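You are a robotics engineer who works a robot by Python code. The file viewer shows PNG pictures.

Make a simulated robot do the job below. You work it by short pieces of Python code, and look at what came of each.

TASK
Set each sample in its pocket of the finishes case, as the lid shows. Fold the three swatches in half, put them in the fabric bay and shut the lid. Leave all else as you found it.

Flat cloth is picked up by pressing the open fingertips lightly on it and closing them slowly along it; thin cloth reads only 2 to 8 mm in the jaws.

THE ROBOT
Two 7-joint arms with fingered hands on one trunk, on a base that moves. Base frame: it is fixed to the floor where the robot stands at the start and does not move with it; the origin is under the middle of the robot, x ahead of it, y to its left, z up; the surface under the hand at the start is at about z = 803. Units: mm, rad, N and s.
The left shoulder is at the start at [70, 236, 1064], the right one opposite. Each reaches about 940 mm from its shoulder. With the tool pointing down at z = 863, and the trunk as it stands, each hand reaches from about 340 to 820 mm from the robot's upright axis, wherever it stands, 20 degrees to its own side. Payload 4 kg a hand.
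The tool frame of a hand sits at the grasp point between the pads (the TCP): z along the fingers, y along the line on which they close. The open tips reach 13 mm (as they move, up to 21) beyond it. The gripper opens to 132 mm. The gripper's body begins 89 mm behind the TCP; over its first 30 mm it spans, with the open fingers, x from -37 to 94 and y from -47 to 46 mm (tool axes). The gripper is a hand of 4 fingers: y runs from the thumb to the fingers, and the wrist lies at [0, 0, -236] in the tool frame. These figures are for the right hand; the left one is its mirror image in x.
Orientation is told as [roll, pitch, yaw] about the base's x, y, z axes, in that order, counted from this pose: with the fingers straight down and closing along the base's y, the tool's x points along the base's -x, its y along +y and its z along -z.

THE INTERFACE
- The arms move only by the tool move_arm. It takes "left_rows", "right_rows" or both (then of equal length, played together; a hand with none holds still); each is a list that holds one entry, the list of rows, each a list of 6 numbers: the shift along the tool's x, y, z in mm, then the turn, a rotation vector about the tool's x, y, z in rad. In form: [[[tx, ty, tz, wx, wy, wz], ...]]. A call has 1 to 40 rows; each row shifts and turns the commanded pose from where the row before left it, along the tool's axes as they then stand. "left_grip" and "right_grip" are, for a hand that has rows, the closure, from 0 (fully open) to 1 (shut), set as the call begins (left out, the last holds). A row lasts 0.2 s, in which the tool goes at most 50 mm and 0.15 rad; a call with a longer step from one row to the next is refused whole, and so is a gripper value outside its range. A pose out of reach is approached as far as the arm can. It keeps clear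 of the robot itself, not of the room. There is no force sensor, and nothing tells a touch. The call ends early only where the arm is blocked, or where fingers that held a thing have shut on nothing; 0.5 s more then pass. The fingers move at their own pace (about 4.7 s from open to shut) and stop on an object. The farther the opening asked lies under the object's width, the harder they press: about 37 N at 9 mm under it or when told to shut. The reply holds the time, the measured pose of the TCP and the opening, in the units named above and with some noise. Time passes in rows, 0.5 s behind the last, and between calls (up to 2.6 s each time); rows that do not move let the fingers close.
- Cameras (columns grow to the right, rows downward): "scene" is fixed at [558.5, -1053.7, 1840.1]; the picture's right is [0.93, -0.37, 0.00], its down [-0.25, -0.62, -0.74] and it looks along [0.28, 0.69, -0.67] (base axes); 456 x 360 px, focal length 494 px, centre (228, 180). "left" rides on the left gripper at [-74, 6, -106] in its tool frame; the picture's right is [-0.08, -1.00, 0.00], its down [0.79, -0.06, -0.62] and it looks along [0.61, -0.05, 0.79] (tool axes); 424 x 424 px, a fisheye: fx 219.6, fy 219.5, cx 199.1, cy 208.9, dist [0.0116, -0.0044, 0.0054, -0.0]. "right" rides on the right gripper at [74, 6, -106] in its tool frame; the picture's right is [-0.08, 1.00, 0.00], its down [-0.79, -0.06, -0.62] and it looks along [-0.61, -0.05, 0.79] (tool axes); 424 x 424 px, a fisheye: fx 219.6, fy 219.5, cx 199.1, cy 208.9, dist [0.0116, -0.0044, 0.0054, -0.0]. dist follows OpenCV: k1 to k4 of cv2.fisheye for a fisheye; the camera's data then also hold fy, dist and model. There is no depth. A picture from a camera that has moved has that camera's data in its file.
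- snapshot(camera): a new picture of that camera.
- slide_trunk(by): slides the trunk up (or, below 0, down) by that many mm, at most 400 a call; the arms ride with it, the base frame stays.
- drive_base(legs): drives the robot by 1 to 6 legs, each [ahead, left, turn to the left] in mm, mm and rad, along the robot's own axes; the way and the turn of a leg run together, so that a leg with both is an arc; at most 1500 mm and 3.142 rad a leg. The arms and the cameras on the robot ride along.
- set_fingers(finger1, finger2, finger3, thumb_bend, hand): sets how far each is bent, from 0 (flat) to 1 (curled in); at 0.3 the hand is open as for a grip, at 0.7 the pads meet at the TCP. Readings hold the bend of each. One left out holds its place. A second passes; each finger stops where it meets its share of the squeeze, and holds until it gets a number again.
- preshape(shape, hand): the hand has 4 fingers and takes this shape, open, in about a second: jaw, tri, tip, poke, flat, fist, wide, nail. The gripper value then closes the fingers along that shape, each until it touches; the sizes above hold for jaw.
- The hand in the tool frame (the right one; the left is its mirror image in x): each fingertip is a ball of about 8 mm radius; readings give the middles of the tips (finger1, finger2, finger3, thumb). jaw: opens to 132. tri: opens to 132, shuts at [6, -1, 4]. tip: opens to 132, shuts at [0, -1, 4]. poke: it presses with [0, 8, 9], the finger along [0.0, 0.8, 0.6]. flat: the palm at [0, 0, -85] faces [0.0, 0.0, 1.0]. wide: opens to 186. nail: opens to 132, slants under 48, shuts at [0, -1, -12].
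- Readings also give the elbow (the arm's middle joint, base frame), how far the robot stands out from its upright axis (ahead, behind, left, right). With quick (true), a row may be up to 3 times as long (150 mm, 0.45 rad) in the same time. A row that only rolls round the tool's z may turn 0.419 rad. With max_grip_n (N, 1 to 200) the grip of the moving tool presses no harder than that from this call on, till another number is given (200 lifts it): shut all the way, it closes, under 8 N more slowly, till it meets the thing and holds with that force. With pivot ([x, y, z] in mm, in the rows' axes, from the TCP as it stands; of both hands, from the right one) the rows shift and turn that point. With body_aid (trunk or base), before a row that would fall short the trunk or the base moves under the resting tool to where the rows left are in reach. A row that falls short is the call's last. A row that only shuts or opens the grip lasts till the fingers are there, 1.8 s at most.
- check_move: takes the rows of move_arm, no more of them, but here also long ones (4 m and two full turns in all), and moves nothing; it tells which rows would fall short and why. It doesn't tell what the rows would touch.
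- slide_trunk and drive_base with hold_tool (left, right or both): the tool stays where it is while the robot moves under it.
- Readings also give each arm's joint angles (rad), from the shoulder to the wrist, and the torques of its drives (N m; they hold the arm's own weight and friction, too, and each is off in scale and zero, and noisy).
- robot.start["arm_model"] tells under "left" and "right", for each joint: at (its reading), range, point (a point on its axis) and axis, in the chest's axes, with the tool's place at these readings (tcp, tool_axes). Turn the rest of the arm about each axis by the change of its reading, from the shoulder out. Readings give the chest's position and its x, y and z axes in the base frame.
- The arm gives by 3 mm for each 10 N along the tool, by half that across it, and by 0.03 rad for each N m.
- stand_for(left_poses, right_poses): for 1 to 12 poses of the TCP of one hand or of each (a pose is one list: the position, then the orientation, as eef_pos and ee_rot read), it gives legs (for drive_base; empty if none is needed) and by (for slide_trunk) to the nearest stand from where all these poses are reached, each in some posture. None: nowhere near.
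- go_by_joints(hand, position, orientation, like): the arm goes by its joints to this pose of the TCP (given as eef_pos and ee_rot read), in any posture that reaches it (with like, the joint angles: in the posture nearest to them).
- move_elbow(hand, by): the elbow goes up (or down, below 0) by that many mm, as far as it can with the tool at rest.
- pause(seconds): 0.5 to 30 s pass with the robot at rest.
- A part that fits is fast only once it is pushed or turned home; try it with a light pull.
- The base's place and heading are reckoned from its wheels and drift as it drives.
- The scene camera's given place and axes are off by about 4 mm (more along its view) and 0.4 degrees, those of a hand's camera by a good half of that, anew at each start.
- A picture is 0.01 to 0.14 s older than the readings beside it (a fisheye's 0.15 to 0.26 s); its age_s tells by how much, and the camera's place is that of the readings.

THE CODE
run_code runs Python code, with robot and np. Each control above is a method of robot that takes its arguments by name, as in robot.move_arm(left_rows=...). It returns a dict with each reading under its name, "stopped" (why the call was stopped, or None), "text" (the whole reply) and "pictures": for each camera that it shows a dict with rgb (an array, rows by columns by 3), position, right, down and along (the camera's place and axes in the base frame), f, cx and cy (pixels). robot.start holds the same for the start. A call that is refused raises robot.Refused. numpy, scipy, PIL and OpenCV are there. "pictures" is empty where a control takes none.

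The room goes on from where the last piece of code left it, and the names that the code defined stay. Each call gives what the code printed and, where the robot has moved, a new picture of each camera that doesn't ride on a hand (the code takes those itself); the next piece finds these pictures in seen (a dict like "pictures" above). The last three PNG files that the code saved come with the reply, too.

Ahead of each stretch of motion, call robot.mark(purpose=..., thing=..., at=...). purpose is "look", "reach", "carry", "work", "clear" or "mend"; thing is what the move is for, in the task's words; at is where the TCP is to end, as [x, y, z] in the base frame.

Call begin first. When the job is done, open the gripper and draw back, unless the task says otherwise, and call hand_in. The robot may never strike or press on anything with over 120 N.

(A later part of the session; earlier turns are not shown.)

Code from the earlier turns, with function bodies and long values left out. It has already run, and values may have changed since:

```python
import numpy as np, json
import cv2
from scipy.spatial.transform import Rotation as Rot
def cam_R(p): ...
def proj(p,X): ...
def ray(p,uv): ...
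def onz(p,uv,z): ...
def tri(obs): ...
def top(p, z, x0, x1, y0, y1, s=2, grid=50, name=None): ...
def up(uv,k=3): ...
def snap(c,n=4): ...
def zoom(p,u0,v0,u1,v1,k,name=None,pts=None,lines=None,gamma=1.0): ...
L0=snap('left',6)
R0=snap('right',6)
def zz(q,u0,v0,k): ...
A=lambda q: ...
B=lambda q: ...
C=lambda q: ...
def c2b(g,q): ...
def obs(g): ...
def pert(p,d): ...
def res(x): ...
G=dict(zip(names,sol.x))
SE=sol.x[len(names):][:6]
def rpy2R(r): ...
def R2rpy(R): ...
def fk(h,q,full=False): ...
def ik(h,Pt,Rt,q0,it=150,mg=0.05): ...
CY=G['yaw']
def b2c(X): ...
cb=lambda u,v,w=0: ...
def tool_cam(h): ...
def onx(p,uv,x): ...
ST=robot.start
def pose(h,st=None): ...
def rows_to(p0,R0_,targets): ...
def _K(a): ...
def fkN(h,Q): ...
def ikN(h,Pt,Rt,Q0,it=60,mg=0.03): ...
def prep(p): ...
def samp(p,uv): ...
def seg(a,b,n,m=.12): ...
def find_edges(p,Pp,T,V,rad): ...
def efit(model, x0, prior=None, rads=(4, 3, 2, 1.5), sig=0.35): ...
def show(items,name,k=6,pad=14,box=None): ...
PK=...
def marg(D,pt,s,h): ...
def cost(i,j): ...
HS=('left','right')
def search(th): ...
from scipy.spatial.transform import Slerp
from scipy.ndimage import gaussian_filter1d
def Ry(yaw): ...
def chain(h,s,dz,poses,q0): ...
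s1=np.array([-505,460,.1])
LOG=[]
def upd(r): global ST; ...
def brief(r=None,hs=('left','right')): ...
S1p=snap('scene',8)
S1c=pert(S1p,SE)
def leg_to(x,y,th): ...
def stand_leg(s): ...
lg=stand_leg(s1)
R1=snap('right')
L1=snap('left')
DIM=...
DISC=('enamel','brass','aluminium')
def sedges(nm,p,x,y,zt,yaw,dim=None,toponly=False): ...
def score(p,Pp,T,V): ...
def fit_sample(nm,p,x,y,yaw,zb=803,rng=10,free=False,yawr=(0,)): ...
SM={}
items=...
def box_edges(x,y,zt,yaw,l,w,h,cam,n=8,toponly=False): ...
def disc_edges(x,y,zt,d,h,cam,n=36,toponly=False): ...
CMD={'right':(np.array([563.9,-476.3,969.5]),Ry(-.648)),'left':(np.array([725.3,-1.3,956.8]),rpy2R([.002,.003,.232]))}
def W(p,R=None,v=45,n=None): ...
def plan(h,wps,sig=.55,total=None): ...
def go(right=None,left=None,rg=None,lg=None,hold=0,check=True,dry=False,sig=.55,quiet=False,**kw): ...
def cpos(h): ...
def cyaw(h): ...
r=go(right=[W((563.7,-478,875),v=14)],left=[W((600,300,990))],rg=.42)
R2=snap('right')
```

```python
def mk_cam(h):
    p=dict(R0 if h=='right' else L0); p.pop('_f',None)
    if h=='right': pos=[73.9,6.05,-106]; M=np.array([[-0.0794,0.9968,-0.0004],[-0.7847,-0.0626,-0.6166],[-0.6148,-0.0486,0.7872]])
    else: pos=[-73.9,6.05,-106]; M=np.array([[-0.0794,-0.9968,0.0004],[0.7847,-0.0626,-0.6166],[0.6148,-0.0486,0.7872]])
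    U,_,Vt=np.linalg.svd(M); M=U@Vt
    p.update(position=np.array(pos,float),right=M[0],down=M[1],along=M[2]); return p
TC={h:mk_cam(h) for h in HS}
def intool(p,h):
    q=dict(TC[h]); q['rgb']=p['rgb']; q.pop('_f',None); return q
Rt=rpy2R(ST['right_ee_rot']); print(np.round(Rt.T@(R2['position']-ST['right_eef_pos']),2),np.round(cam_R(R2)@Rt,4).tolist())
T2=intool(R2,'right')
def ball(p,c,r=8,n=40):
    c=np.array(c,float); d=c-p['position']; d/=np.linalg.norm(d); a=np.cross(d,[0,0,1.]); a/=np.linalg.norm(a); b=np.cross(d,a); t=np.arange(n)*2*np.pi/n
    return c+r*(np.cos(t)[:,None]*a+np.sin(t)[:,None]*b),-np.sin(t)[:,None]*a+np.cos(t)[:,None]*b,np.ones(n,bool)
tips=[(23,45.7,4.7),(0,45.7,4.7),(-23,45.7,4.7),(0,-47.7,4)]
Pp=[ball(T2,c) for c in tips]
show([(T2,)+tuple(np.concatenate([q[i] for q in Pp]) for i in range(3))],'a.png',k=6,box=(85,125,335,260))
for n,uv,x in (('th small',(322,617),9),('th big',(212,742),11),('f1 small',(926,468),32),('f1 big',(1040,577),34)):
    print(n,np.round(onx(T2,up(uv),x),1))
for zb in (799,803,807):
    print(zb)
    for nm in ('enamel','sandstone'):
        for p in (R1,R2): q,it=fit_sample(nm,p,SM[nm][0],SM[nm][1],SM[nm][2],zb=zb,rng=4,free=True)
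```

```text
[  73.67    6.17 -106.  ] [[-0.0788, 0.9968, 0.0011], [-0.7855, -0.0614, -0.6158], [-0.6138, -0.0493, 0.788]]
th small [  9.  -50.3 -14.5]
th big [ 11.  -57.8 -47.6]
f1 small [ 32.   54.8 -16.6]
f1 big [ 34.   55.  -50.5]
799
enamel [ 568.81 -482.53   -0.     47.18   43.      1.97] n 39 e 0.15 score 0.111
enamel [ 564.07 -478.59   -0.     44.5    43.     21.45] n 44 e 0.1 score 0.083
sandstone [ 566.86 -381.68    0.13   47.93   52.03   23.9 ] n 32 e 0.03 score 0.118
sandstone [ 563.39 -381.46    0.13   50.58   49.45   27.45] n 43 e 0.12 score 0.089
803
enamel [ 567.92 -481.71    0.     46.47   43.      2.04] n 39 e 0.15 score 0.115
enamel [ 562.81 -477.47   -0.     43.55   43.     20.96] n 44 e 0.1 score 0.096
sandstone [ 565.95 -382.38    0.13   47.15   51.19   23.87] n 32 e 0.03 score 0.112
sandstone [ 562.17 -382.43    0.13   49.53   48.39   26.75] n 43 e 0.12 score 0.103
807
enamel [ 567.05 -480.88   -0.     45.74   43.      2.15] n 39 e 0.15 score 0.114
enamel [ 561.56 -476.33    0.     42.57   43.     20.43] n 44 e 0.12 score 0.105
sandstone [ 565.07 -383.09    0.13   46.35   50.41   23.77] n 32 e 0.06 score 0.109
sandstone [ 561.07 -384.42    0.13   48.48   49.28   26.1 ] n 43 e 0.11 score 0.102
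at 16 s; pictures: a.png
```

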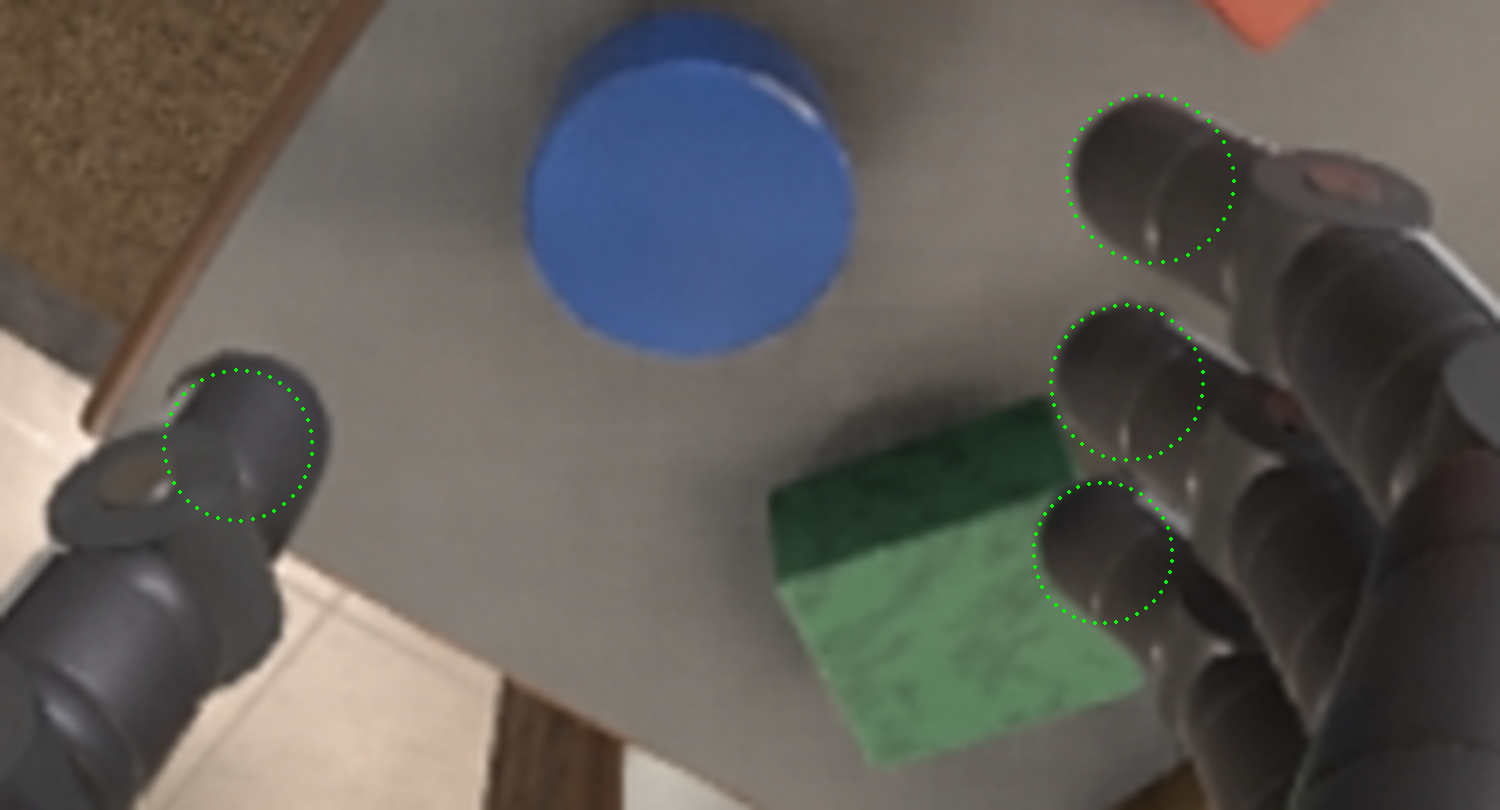

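```python
def fit_sample(nm,p,x,y,yaw,zb=803,rng=10,free=False,yawr=(0,),quiet=False):
    h=DIM[nm][2]
    best=max(((score(*sedges(nm,p,x+a,y+b,zb+h,yaw+c)),x+a,y+b,yaw+c) for a in np.arange(-rng,rng+.1,2) for b in np.arange(-rng,rng+.1,2) for c in yawr))
    x0=np.array([best[1],best[2],best[3],0.],float)
    md=lambda q:[sedges(nm,p,q[0],q[1],zb+h+q[3],q[2])]
    sd=np.array([5,5,.1,3 if free else .05])
    q,n,e=efit(md,x0,prior=lambda q:(q-x0)/sd,rads=(3,2,1.5))
    if not quiet: print(nm,np.round(q,2),'n',n,'e',round(e,2),'score',round(best[0],3))
    return q,md(q)
def sync(h):
    p,R=pose(h); CMD[h]=(p,CMD[h][1])
for h in HS: sync(h)
DIM.update(enamel=(43.5,43.5,20.5),brass=(43.5,43.5,20.5),aluminium=(43.5,43.5,20.5))
q,it=fit_sample('enamel',R2,563,-477.5,0,rng=2,free=True)
gw=lambda w:float(np.clip(1-w/132.,0,1))
robot.mark(purpose='reach',thing='enamel sample',at=[563,-477.5,822])
go(right=[W((q[0],q[1],822),v=18)],rg=gw(58))
R3=snap('right',2)
go(right=[W(cpos('right'))],rg=1,max_grip_n=15,hold=2,check=False)
print(ST['right_fingertips'])
R4=snap('right'); zoom(R4,60,80,360,330,4,'a.png')
```

```text
enamel [ 562.69 -477.35    0.      0.75] n 44 e 0.11 score 0.108
right rows 5 at [ 562.6 -477.5  821.6] rot [0.0, -0.004, -0.647] err [-0.1 -0.2 -0.4] [-0.002 -0.003  0.001] w 58.4 bend [0.52, 0.52, 0.52, 0.52] t 17.4
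right rows 4 at [ 562.6 -477.9  821.5] rot [0.0, -0.004, -0.649] err [-0.1 -0.6 -0.5] [-0.002 -0.003 -0.001] w 30.0 bend [0.67, 0.59, 0.67, 0.58] t 20.3
[[22.8, 13.7, 4.5], [0.1, 26.1, 5.0], [-23.5, 14.4, 4.9], [0.1, -29.8, 2.6]]
at 20 s; pictures: scene, a.png
```

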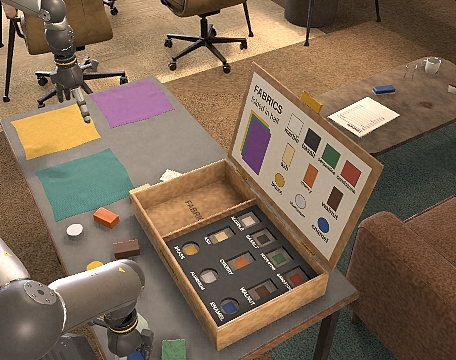

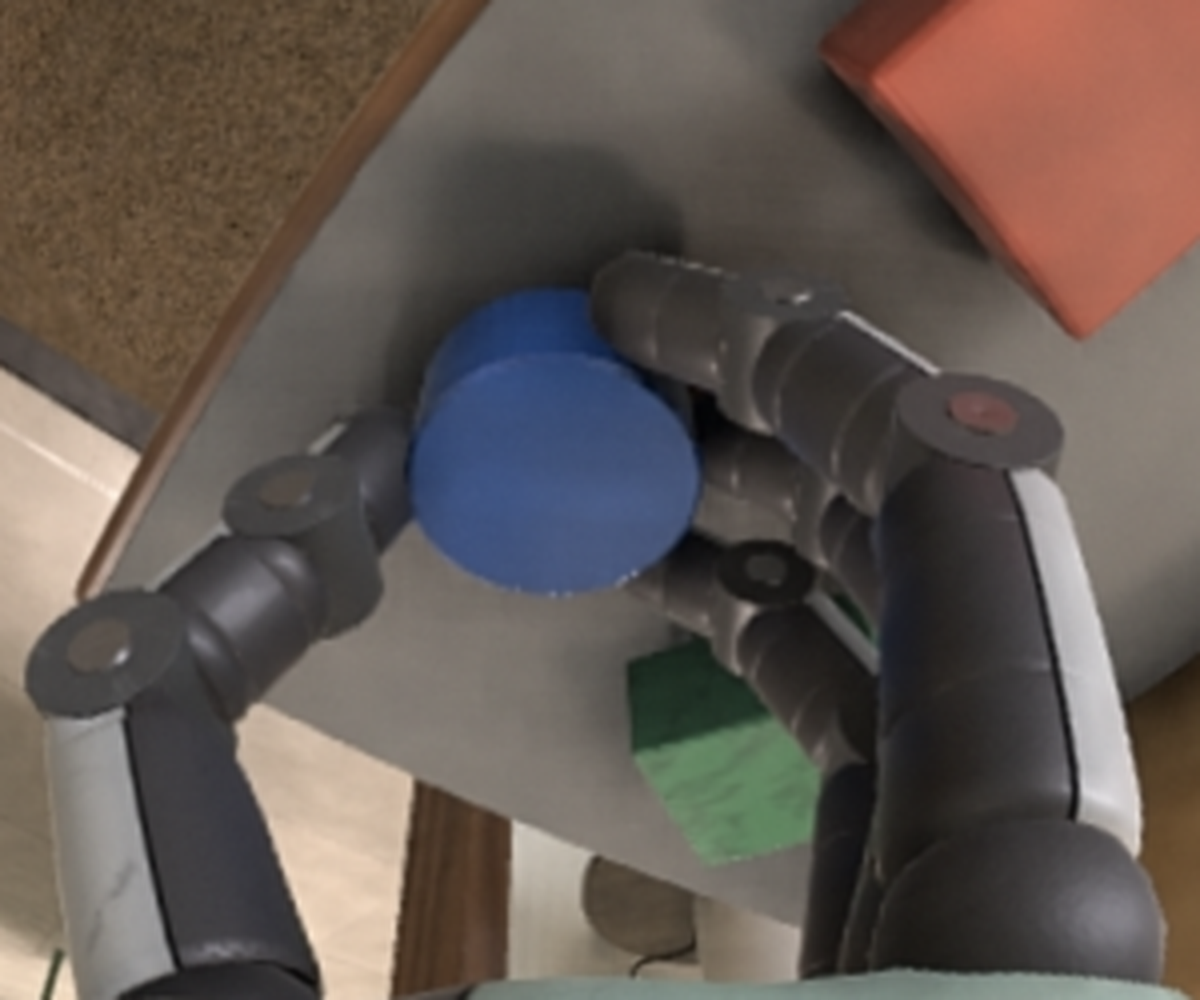

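```python
DR=np.array([-1.,-4.,0])
tg=cb(*PK['enamel'])+DR
robot.mark(purpose='carry',thing='enamel sample',at=[tg[0],tg[1],872])
p=cpos('right')
go(right=[W(p+[0,0,25],v=22),W((p[0]+60,p[1]+8,925)),W((tg[0]-10,tg[1],925)),W((tg[0],tg[1],898),v=18)])
R5=snap('right'); zoom(R5,0,0,424,340,3,'a.png',gamma=.7); zoom(R5,120,60,380,300,6,'b.png',gamma=.7)
```

```text
right rows 10 at [ 800.1 -451.   897.4] rot [0.002, -0.002, -0.651] err [ 0.4 -1.2 -0.6] [ 0.    -0.003 -0.003] w 29.8 bend [0.67, 0.59, 0.67, 0.58] t 22.7
at 23 s; pictures: scene, a.png, b.png
```

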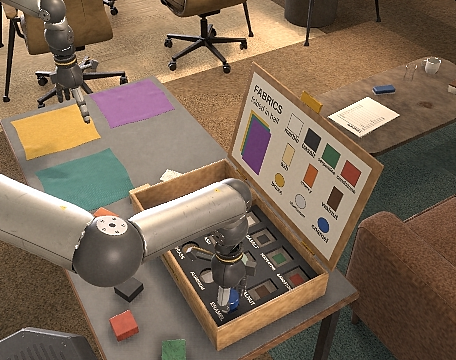

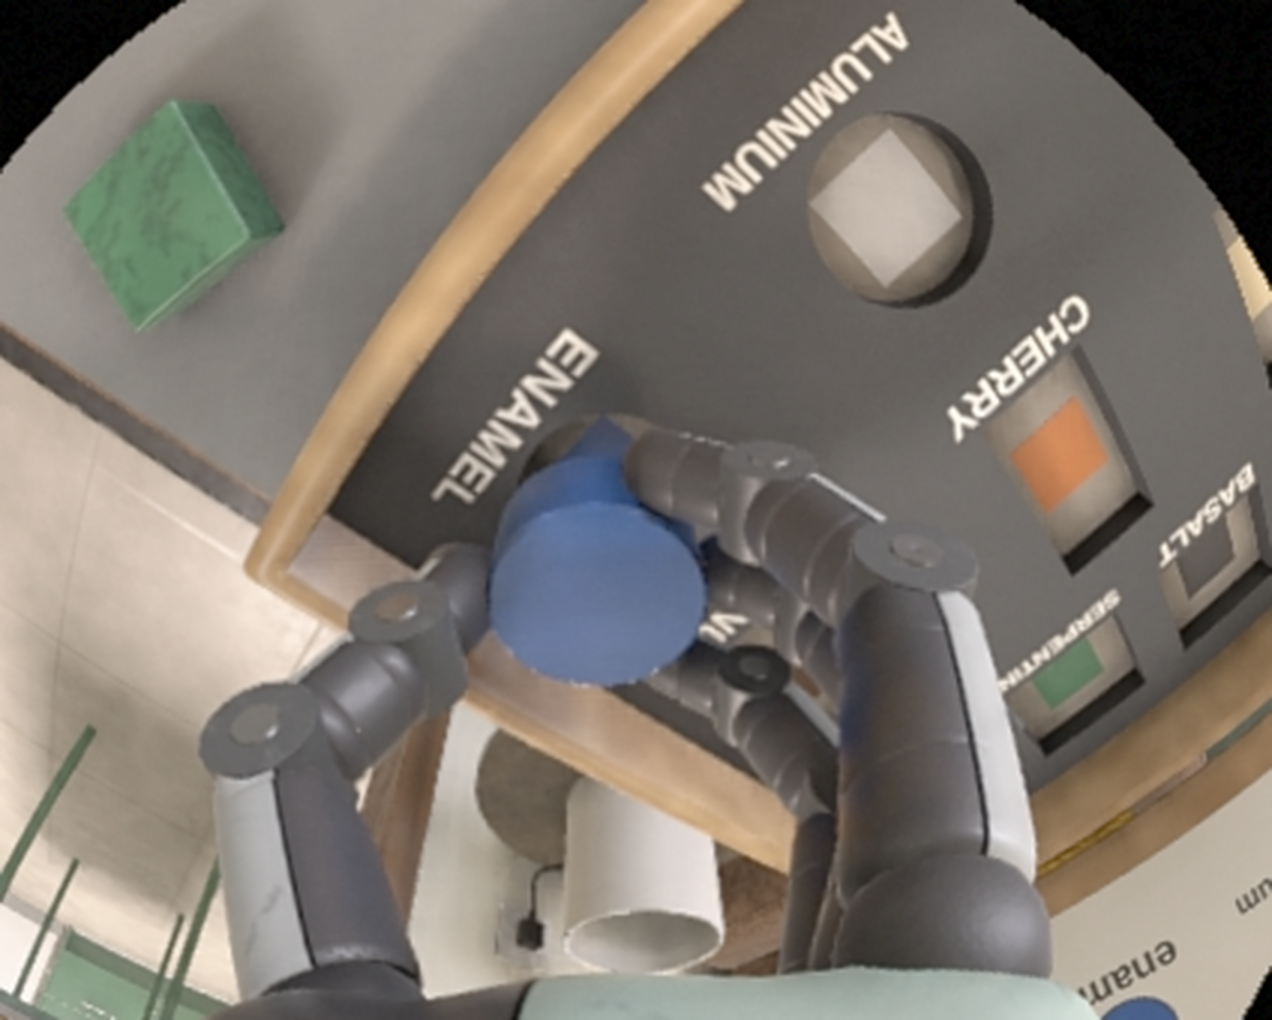

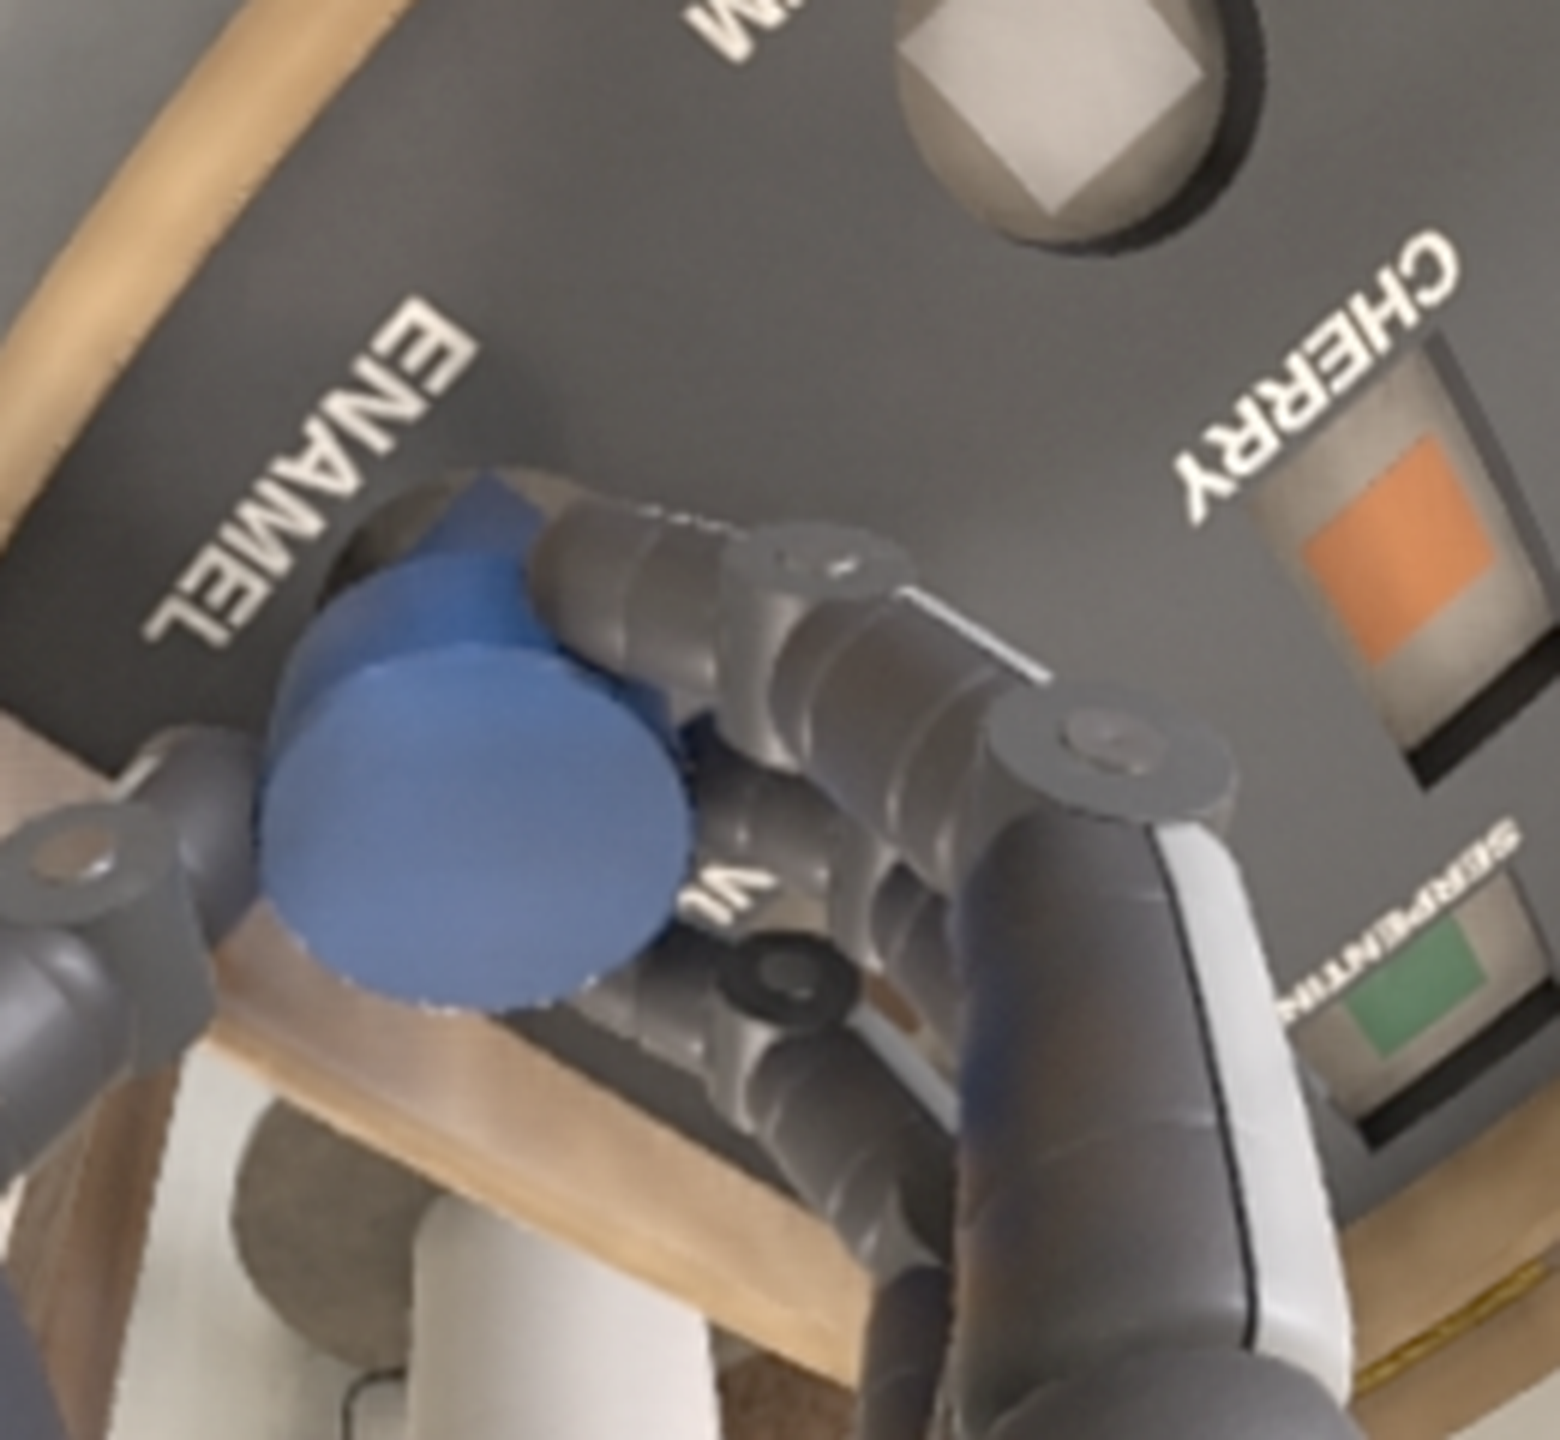

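```python
def hand_mask(h,st=None,held=None,grow=3):
    st=st or ST; p=TC[h]; m=np.zeros((424,424),np.uint8)
    def sph(c,r):
        c=np.array(c,float); d=np.linalg.norm(c-p['position']); P_,_,_=ball(p,c,r*d/np.sqrt(max(d*d-r*r,1)),16)
        cv2.fillConvexPoly(m,cv2.convexHull(np.round(proj(p,P_)).astype(np.int32)),1)
    for i,t in enumerate(st[h+'_fingertips']):
        t=np.array(t,float); s=-1 if i==3 else 1
        kn=np.array([t[0],-58 if i==3 else 55,-48. if i==3 else -50.5]); bs=np.array([t[0],s*42,-88.])
        dj=t+(kn-t)*.40+[0,s*(0 if i==3 else 5),0]
        for a,b,ra,rb in ((t,dj,9.5 if i==3 else 8.3,11),(dj,kn,11.5,14),(kn,bs,14,15)):
            for f in np.linspace(0,1,8): sph(a+(b-a)*f,ra+(rb-ra)*f)
    m[312:]=1
    yy,xx=np.mgrid[:424,:424]; m[np.hypot(xx-211.5,yy-211.5)>240]=1
    if held is not None:
        cv2.fillConvexPoly(m,cv2.convexHull(np.round(proj(p,held)).astype(np.int32)),1)
    return cv2.dilate(m,np.ones((2*grow+1,)*2,np.uint8))>0
FP=dict(uf=63.7,um=155.1,ur=247.5,v3=58.2,dv3=100.,v4=46.0,dv4=75.,sq=54.,bl=69.,bw=38.,dd=47.,dep=10.,pa=30.)
def layout(F):
    return dict(sandstone=(F['ur'],F['v4']),serpentine=(F['ur'],F['v4']+F['dv4']),basalt=(F['ur'],F['v4']+2*F['dv4']),marble=(F['ur'],F['v4']+3*F['dv4']),walnut=(F['um'],F['v3']),cherry=(F['um'],F['v3']+F['dv3']),ash=(F['um'],F['v3']+2*F['dv3']),enamel=(F['uf'],F['v3']),aluminium=(F['uf'],F['v3']+F['dv3']),brass=(F['uf'],F['v3']+2*F['dv3']))
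BAR=('walnut','cherry','ash')
def foam_edges(p,cp,F,filled=(),outline=True):
    # cp = x,y,zf,yaw of the case frame (zf: foam top)
    c,s=np.cos(cp[3]),np.sin(cp[3]); Rc=np.array([[c,-s,0],[s,c,0],[0,0,1]]); cam=Rc.T@(p['position']-cp[:3])
    Pp=[];T=[];V=[]
    for k,(u,v) in layout(F).items():
        if k in filled: continue
        l,w=(F['dd'],F['dd']) if k in DISC else (F['bl'],F['bw']) if k in BAR else (F['sq'],F['sq'])
        a,t,_=disc_edges(u,v,0,l,0,cam,n=24) if k in DISC else box_edges(u,v,0,0,l,w,1,cam,n=6)
        if k in DISC: a,t=a[:24],t[:24]
        else: keep=np.tile([True]*6+[False]*9,4); a,t=a[keep],t[keep]
        nr=np.cross(t,[0,0,1.]); d=cam-a; inw=-(nr*d).sum(1)/np.linalg.norm(d,axis=1)
        Pp.append(a);T.append(t);V.append(((inw<0)|(inw>.35))&outline)
        a,t,_=box_edges(u,v,-F['dep'],0,F['pa'],F['pa'],1,cam,n=6); keep=np.tile([True]*6+[False]*9,4); a,t=a[keep],t[keep]
        q=a+(cam-a)*(F['dep']/(cam[2]+F['dep']))
        vis=(np.hypot(q[:,0]-u,q[:,1]-v)<l/2-2.5) if k in DISC else (abs(q[:,0]-u)<l/2-2.5)&(abs(q[:,1]-v)<w/2-2.5)
        Pp.append(a);T.append(t);V.append(vis)
    Pp,T,V=np.concatenate(Pp),np.concatenate(T),np.concatenate(V)
    q=Pp+(cam-Pp)*((31-Pp[:,2])/(cam[2]-Pp[:,2]))[:,None]; V=V&(q[:,0]>12)&(q[:,0]<293)&(q[:,1]>12)
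    q=Pp+(cam-Pp)*((22-Pp[:,2])/(cam[2]-Pp[:,2]))[:,None]; V=V&(q[:,1]<305)
    return p,Pp@Rc.T+cp[:3],T@Rc.T,V
def tool_of(p,h):
    R=cam_R(p).T@cam_R(TC[h]); return p['position']-R@TC[h]['position'],R
# held disc, in the base frame of picture R5
R5['mask']=hand_mask('right',grow=1)
tp,tR=tool_of(R5,'right'); print(tp,R2rpy(tR))
qh,it=fit_sample('enamel',R5,tp[0],tp[1],0,zb=tp[2]-18.5,rng=2,free=True); it0=it
print('in tool',tR.T@(np.array([qh[0],qh[1],tp[2]-18.5+20.5+qh[3]])-tp))
R5['mask']=hand_mask('right',held=(it[0][1]-tp)@tR)
CP=np.array([G['x']-1,G['y']-4,857,CY])
def coarse(p,cp,F,filled,rng=6,st=1.5,zr=(0,)):
    return max(((score(*foam_edges(p,cp+[a,b,c,0],F,filled)),tuple(cp+[a,b,c,0])) for a in np.arange(-rng,rng+.1,st) for b in np.arange(-rng,rng+.1,st) for c in zr))
b=coarse(R5,CP,FP,(),zr=(-3,0,3)); print(b)
fk_=['uf','um','ur','v4','sq','bl','bw','dd','dep','pa']
x0=np.r_[b[1],[FP[k] for k in fk_]]
md=lambda x:[foam_edges(R5,x[:4],{**FP,**dict(zip(fk_,x[4:]))})]
x,n,e=efit(md,x0,prior=lambda x:(x-x0)/np.r_[5,5,3,.01,.05,1,1,1,2,2,2,2,3,3],rads=(3,2.5,2,1.5)); print(np.round(x[:4],3),dict(zip(fk_,np.round(x[4:],1))),n,e)
it=md(x)[0]; uv=np.clip(np.round(proj(R5,it[1])).astype(int),0,423); V=it[3]&~R5['mask'][uv[:,1],uv[:,0]]
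show([(R5,np.r_[it[1],it0[0][1]],None,np.r_[V,it0[0][3]])],'a.png',k=5,box=(140,10,424,270))
```

```text
[ 800.17772061 -451.11004371  897.33792923] [ 0.00045082 -0.00060153 -0.64939164]
enamel [ 800.28 -451.24    0.      1.31] n 25 e 0.23 score 0.062
in tool [-0.16466618 -0.0355903  -3.30683608]
(np.float64(0.036572277086010435), (np.float64(749.3563133394246), np.float64(-514.9603096872623), np.float64(854.0), np.float64(0.14172604431129224)))
[ 747.869 -515.975  856.211    0.139] {'uf': np.float64(63.7), 'um': np.float64(154.8), 'ur': np.float64(247.1), 'v4': np.float64(46.1), 'sq': np.float64(55.0), 'bl': np.float64(71.2), 'bw': np.float64(37.1), 'dd': np.float64(46.1), 'dep': np.float64(8.9), 'pa': np.float64(28.2)} 125 0.1271077646752765
at 23 s; pictures: a.png
```

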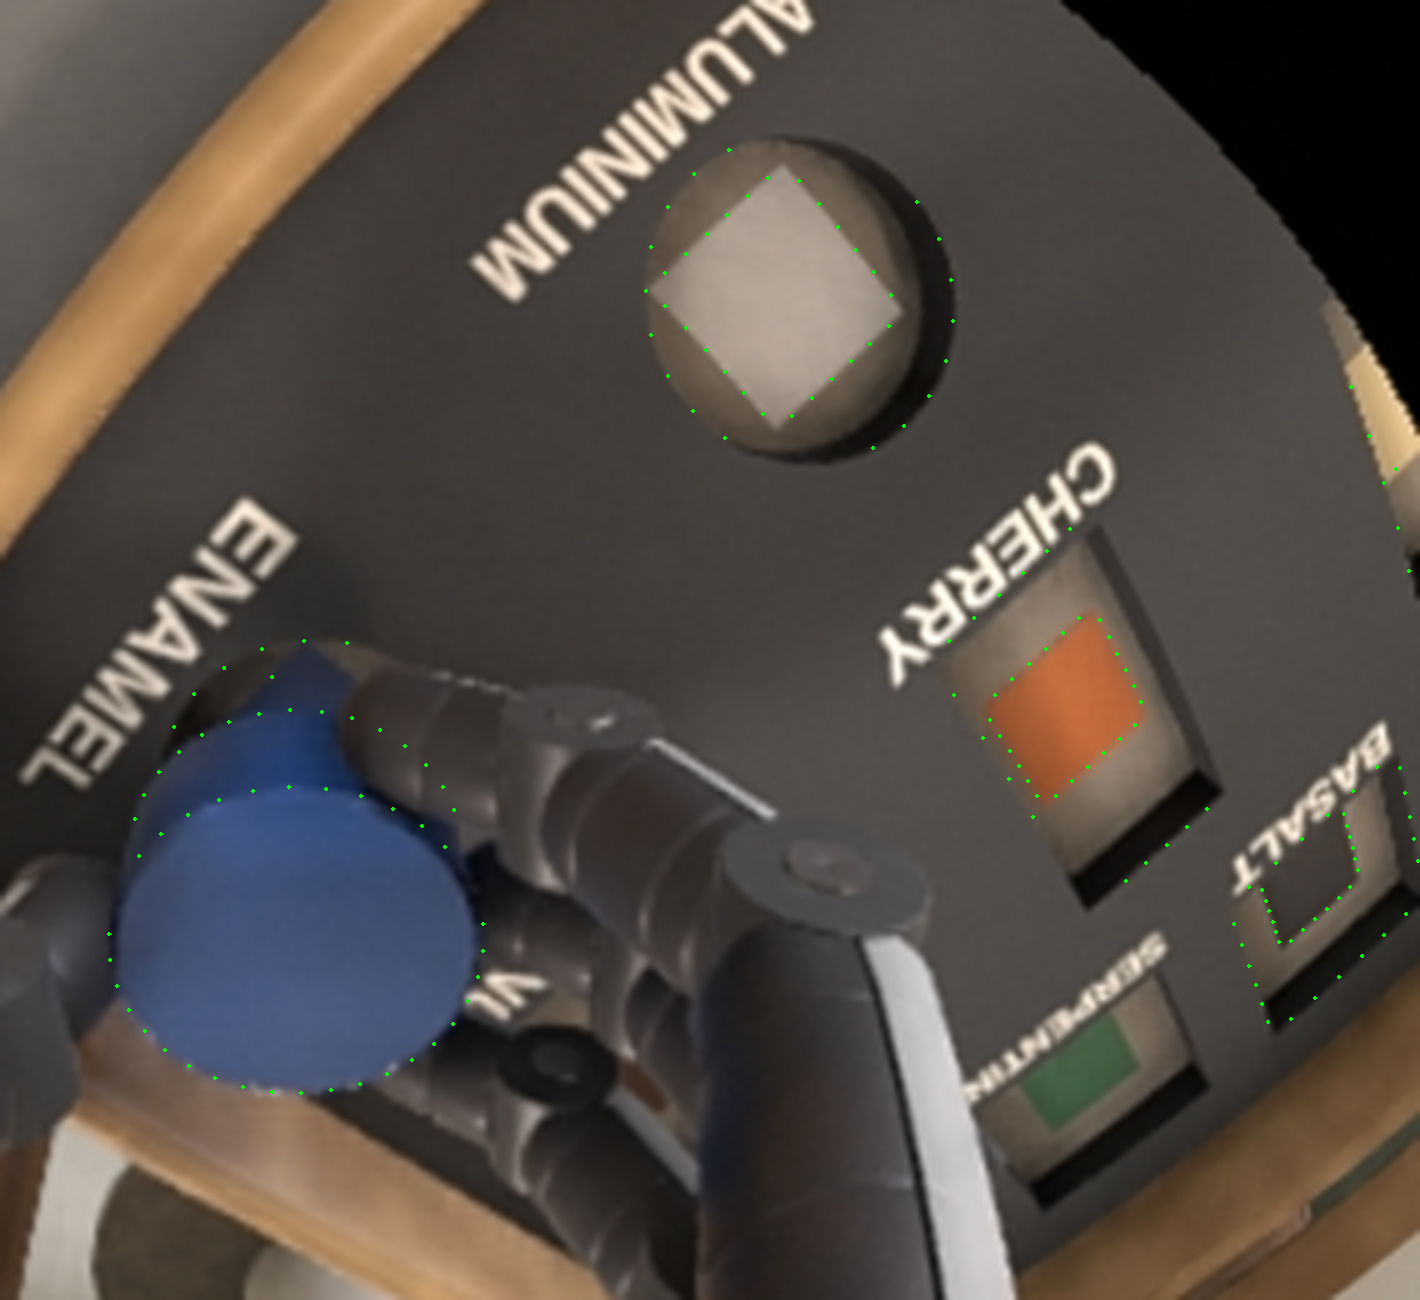

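```python
CP=x[:4].copy(); FP.update(dict(zip(fk_,x[4:]))); FP.update(sq=54.5,bl=69.5,bw=38,dd=46.3)
DIM.update(enamel=(42.7,42.7,20),brass=(42.7,42.7,20),aluminium=(42.7,42.7,20))
def pocket(k,cp=None):
    cp=CP if cp is None else cp; u,v=layout(FP)[k]; c,s=np.cos(cp[3]),np.sin(cp[3]); return np.array([cp[0]+c*u-s*v,cp[1]+s*u+c*v,cp[2]])
d=pocket('enamel')[:2]-qh[:2]; print(d)
p=cpos('right'); dz=869.6-tp[2]
go(right=[W(p+[d[0],d[1],dz+12],v=10),W(p+[d[0],d[1],dz],v=6)])
R6=snap('right'); zoom(R6,100,60,360,280,5,'a.png',gamma=.7); print(tool_of(R6,'right')[0],ST['right_fingertips'])
```

```text
[2.58282366 1.74755968]
right rows 5 at [ 803.1 -448.3  873.9] rot [0.005, -0.004, -0.651] err [ 0.8 -0.2  3.6] [ 0.002 -0.006 -0.003] w 29.8 bend [0.67, 0.59, 0.67, 0.58] t 24.0
[ 803.18064536 -448.16848301  874.0463504 ] [[22.8, 13.7, 4.5], [0.1, 26.1, 5.0], [-23.5, 14.4, 4.9], [0.1, -29.8, 2.6]]
at 24 s; pictures: scene, a.png
```

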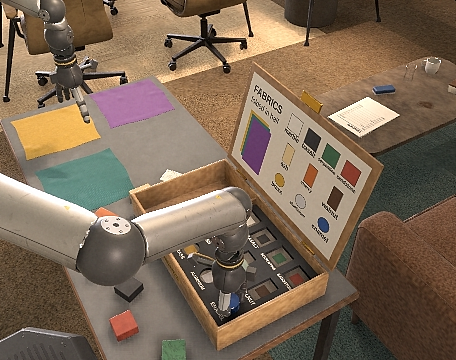

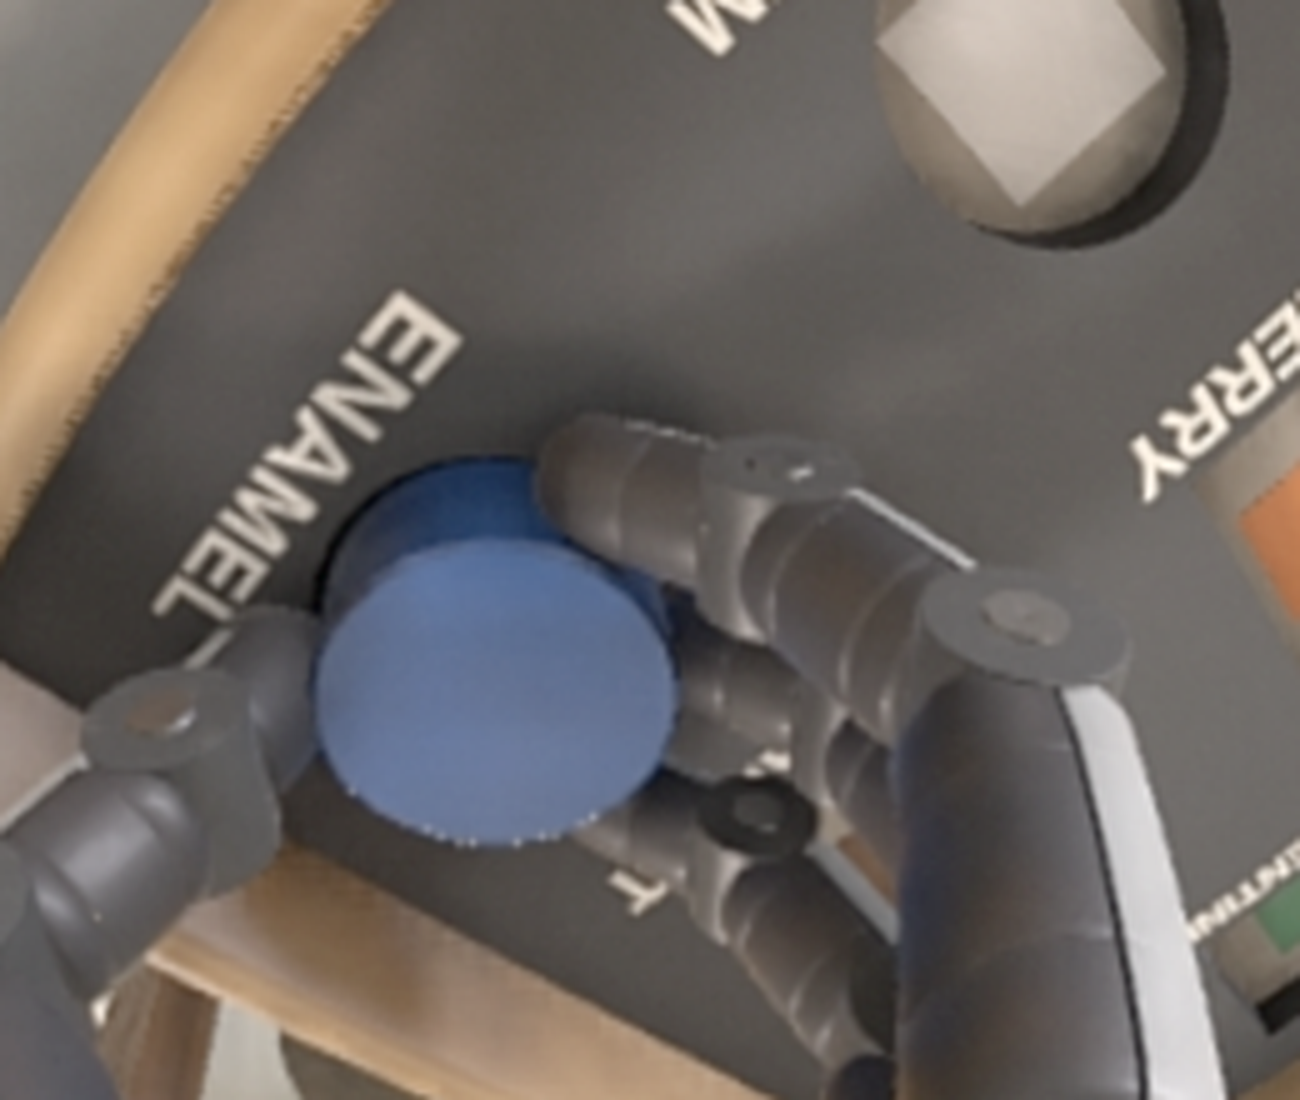

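```python
def fit_foam(p,cp0,filled=(),rng=3,zr=(0,),quiet=False,sd=(5,5,3,.01)):
    b=coarse(p,np.array(cp0),FP,filled,rng=rng,zr=zr); x0=np.array(b[1])
    md=lambda x:[foam_edges(p,x,FP,filled)]
    x,n,e=efit(md,x0,prior=lambda x:(x-x0)/np.array(sd),rads=(3,2,1.5))
    if not quiet: print('foam',np.round(x,3),'n',n,'e',round(e,2))
    return x,md(x)
def vis(it):
    p=it[0]; uv=np.clip(np.round(proj(p,it[1])).astype(int),0,423); return it[3]&~p['mask'][uv[:,1],uv[:,0]] if 'mask' in p else it[3]
tp,tR=tool_of(R6,'right'); R6['mask']=hand_mask('right',grow=1)
qh,it0=fit_sample('enamel',R6,tp[0],tp[1],0,zb=tp[2]-16.7,rng=2,free=True)
print('in tool',tR.T@(np.array([qh[0],qh[1],tp[2]+3.3+qh[3]])-tp))
R6['mask']=hand_mask('right',held=(it0[0][1]-tp)@tR)
cp,it=fit_foam(R6,CP); print(pocket('enamel',cp),qh[:2])
e=disc_edges(*pocket('enamel',cp),46.3,0,R6['position'])[0]
show([(R6,np.r_[it[0][1],it0[0][1],e],None,np.r_[vis(it[0]),it0[0][3],np.ones(len(e),bool)])],'a.png',k=5,box=(130,0,424,270))
zoom(R6,150,135,250,240,12,'b.png',gamma=.5)
print(LOG[-2]['right_joint torques'],LOG[-1]['right_joint torques'])
```

```text
enamel [ 802.37 -448.      0.      1.55] n 24 e 0.13 score 0.069
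in tool [ 0.73670219 -0.32875081 -4.85679058]
foam [ 747.87  -515.902  857.43     0.139] n 103 e 0.13
[ 802.92148222 -449.46048982  857.43039813] [ 802.37362763 -447.99532278]
[18.83, 4.37, 9.71, 0.92, 0.06, -0.04, 0.03] [15.59, 3.83, 6.96, 0.4, -0.03, 0.21, -0.01]
at 24 s; pictures: a.png, b.png
```

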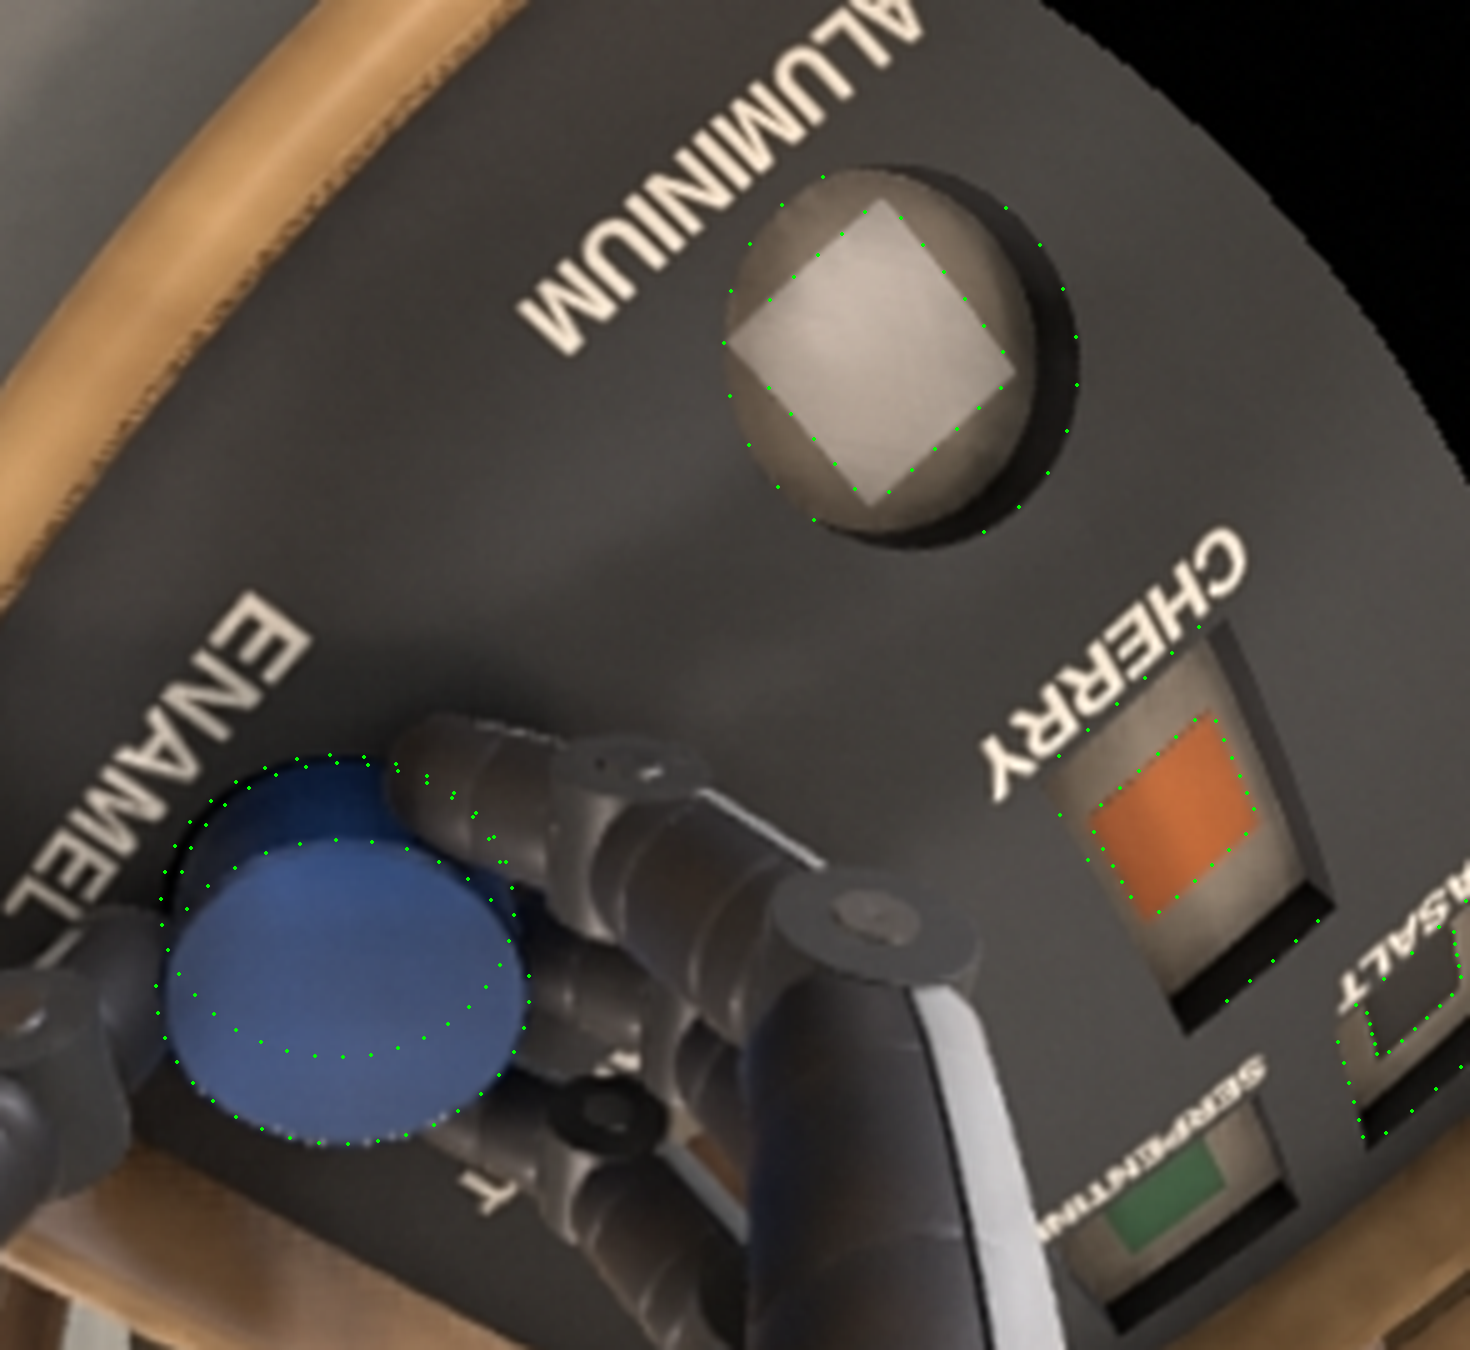

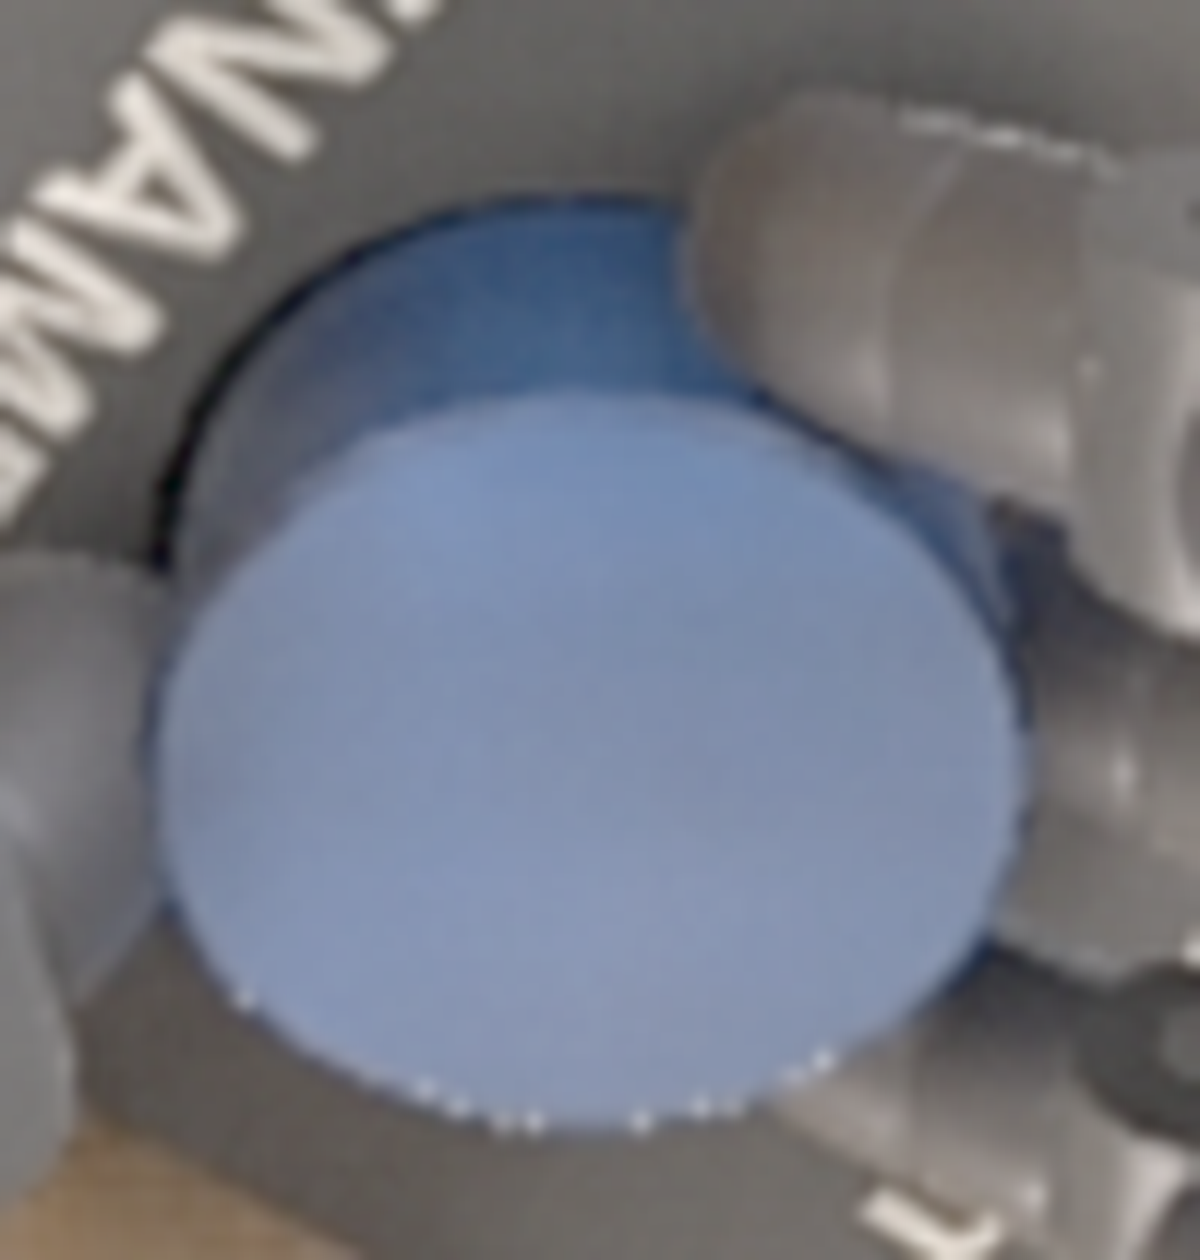

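```python
robot.mark(purpose='carry',thing='enamel sample',at=[803,-449.6,870])
go(right=[W((802.6,-449.0,875),v=6),W((802.8,-449.7,874),n=.6),W((802.8,-449.7,869.5),v=4)],sig=.3)
R7=snap('right'); zoom(R7,150,135,250,240,10,'b.png',gamma=.5); print(tool_of(R7,'right')[0],ST['right_joint torques'])
```

```text
right rows 4 at [ 803.8 -449.   874.1] rot [0.007, -0.002, -0.651] err [1.  0.7 4.6] [ 0.004 -0.006 -0.003] w 30.0 bend [0.67, 0.59, 0.67, 0.58] t 24.9
[ 803.92217449 -448.93439411  873.90942781] [13.83, 4.3, 5.88, -0.62, -0.19, -0.13, -0.04]
at 25 s; pictures: scene, b.png
```

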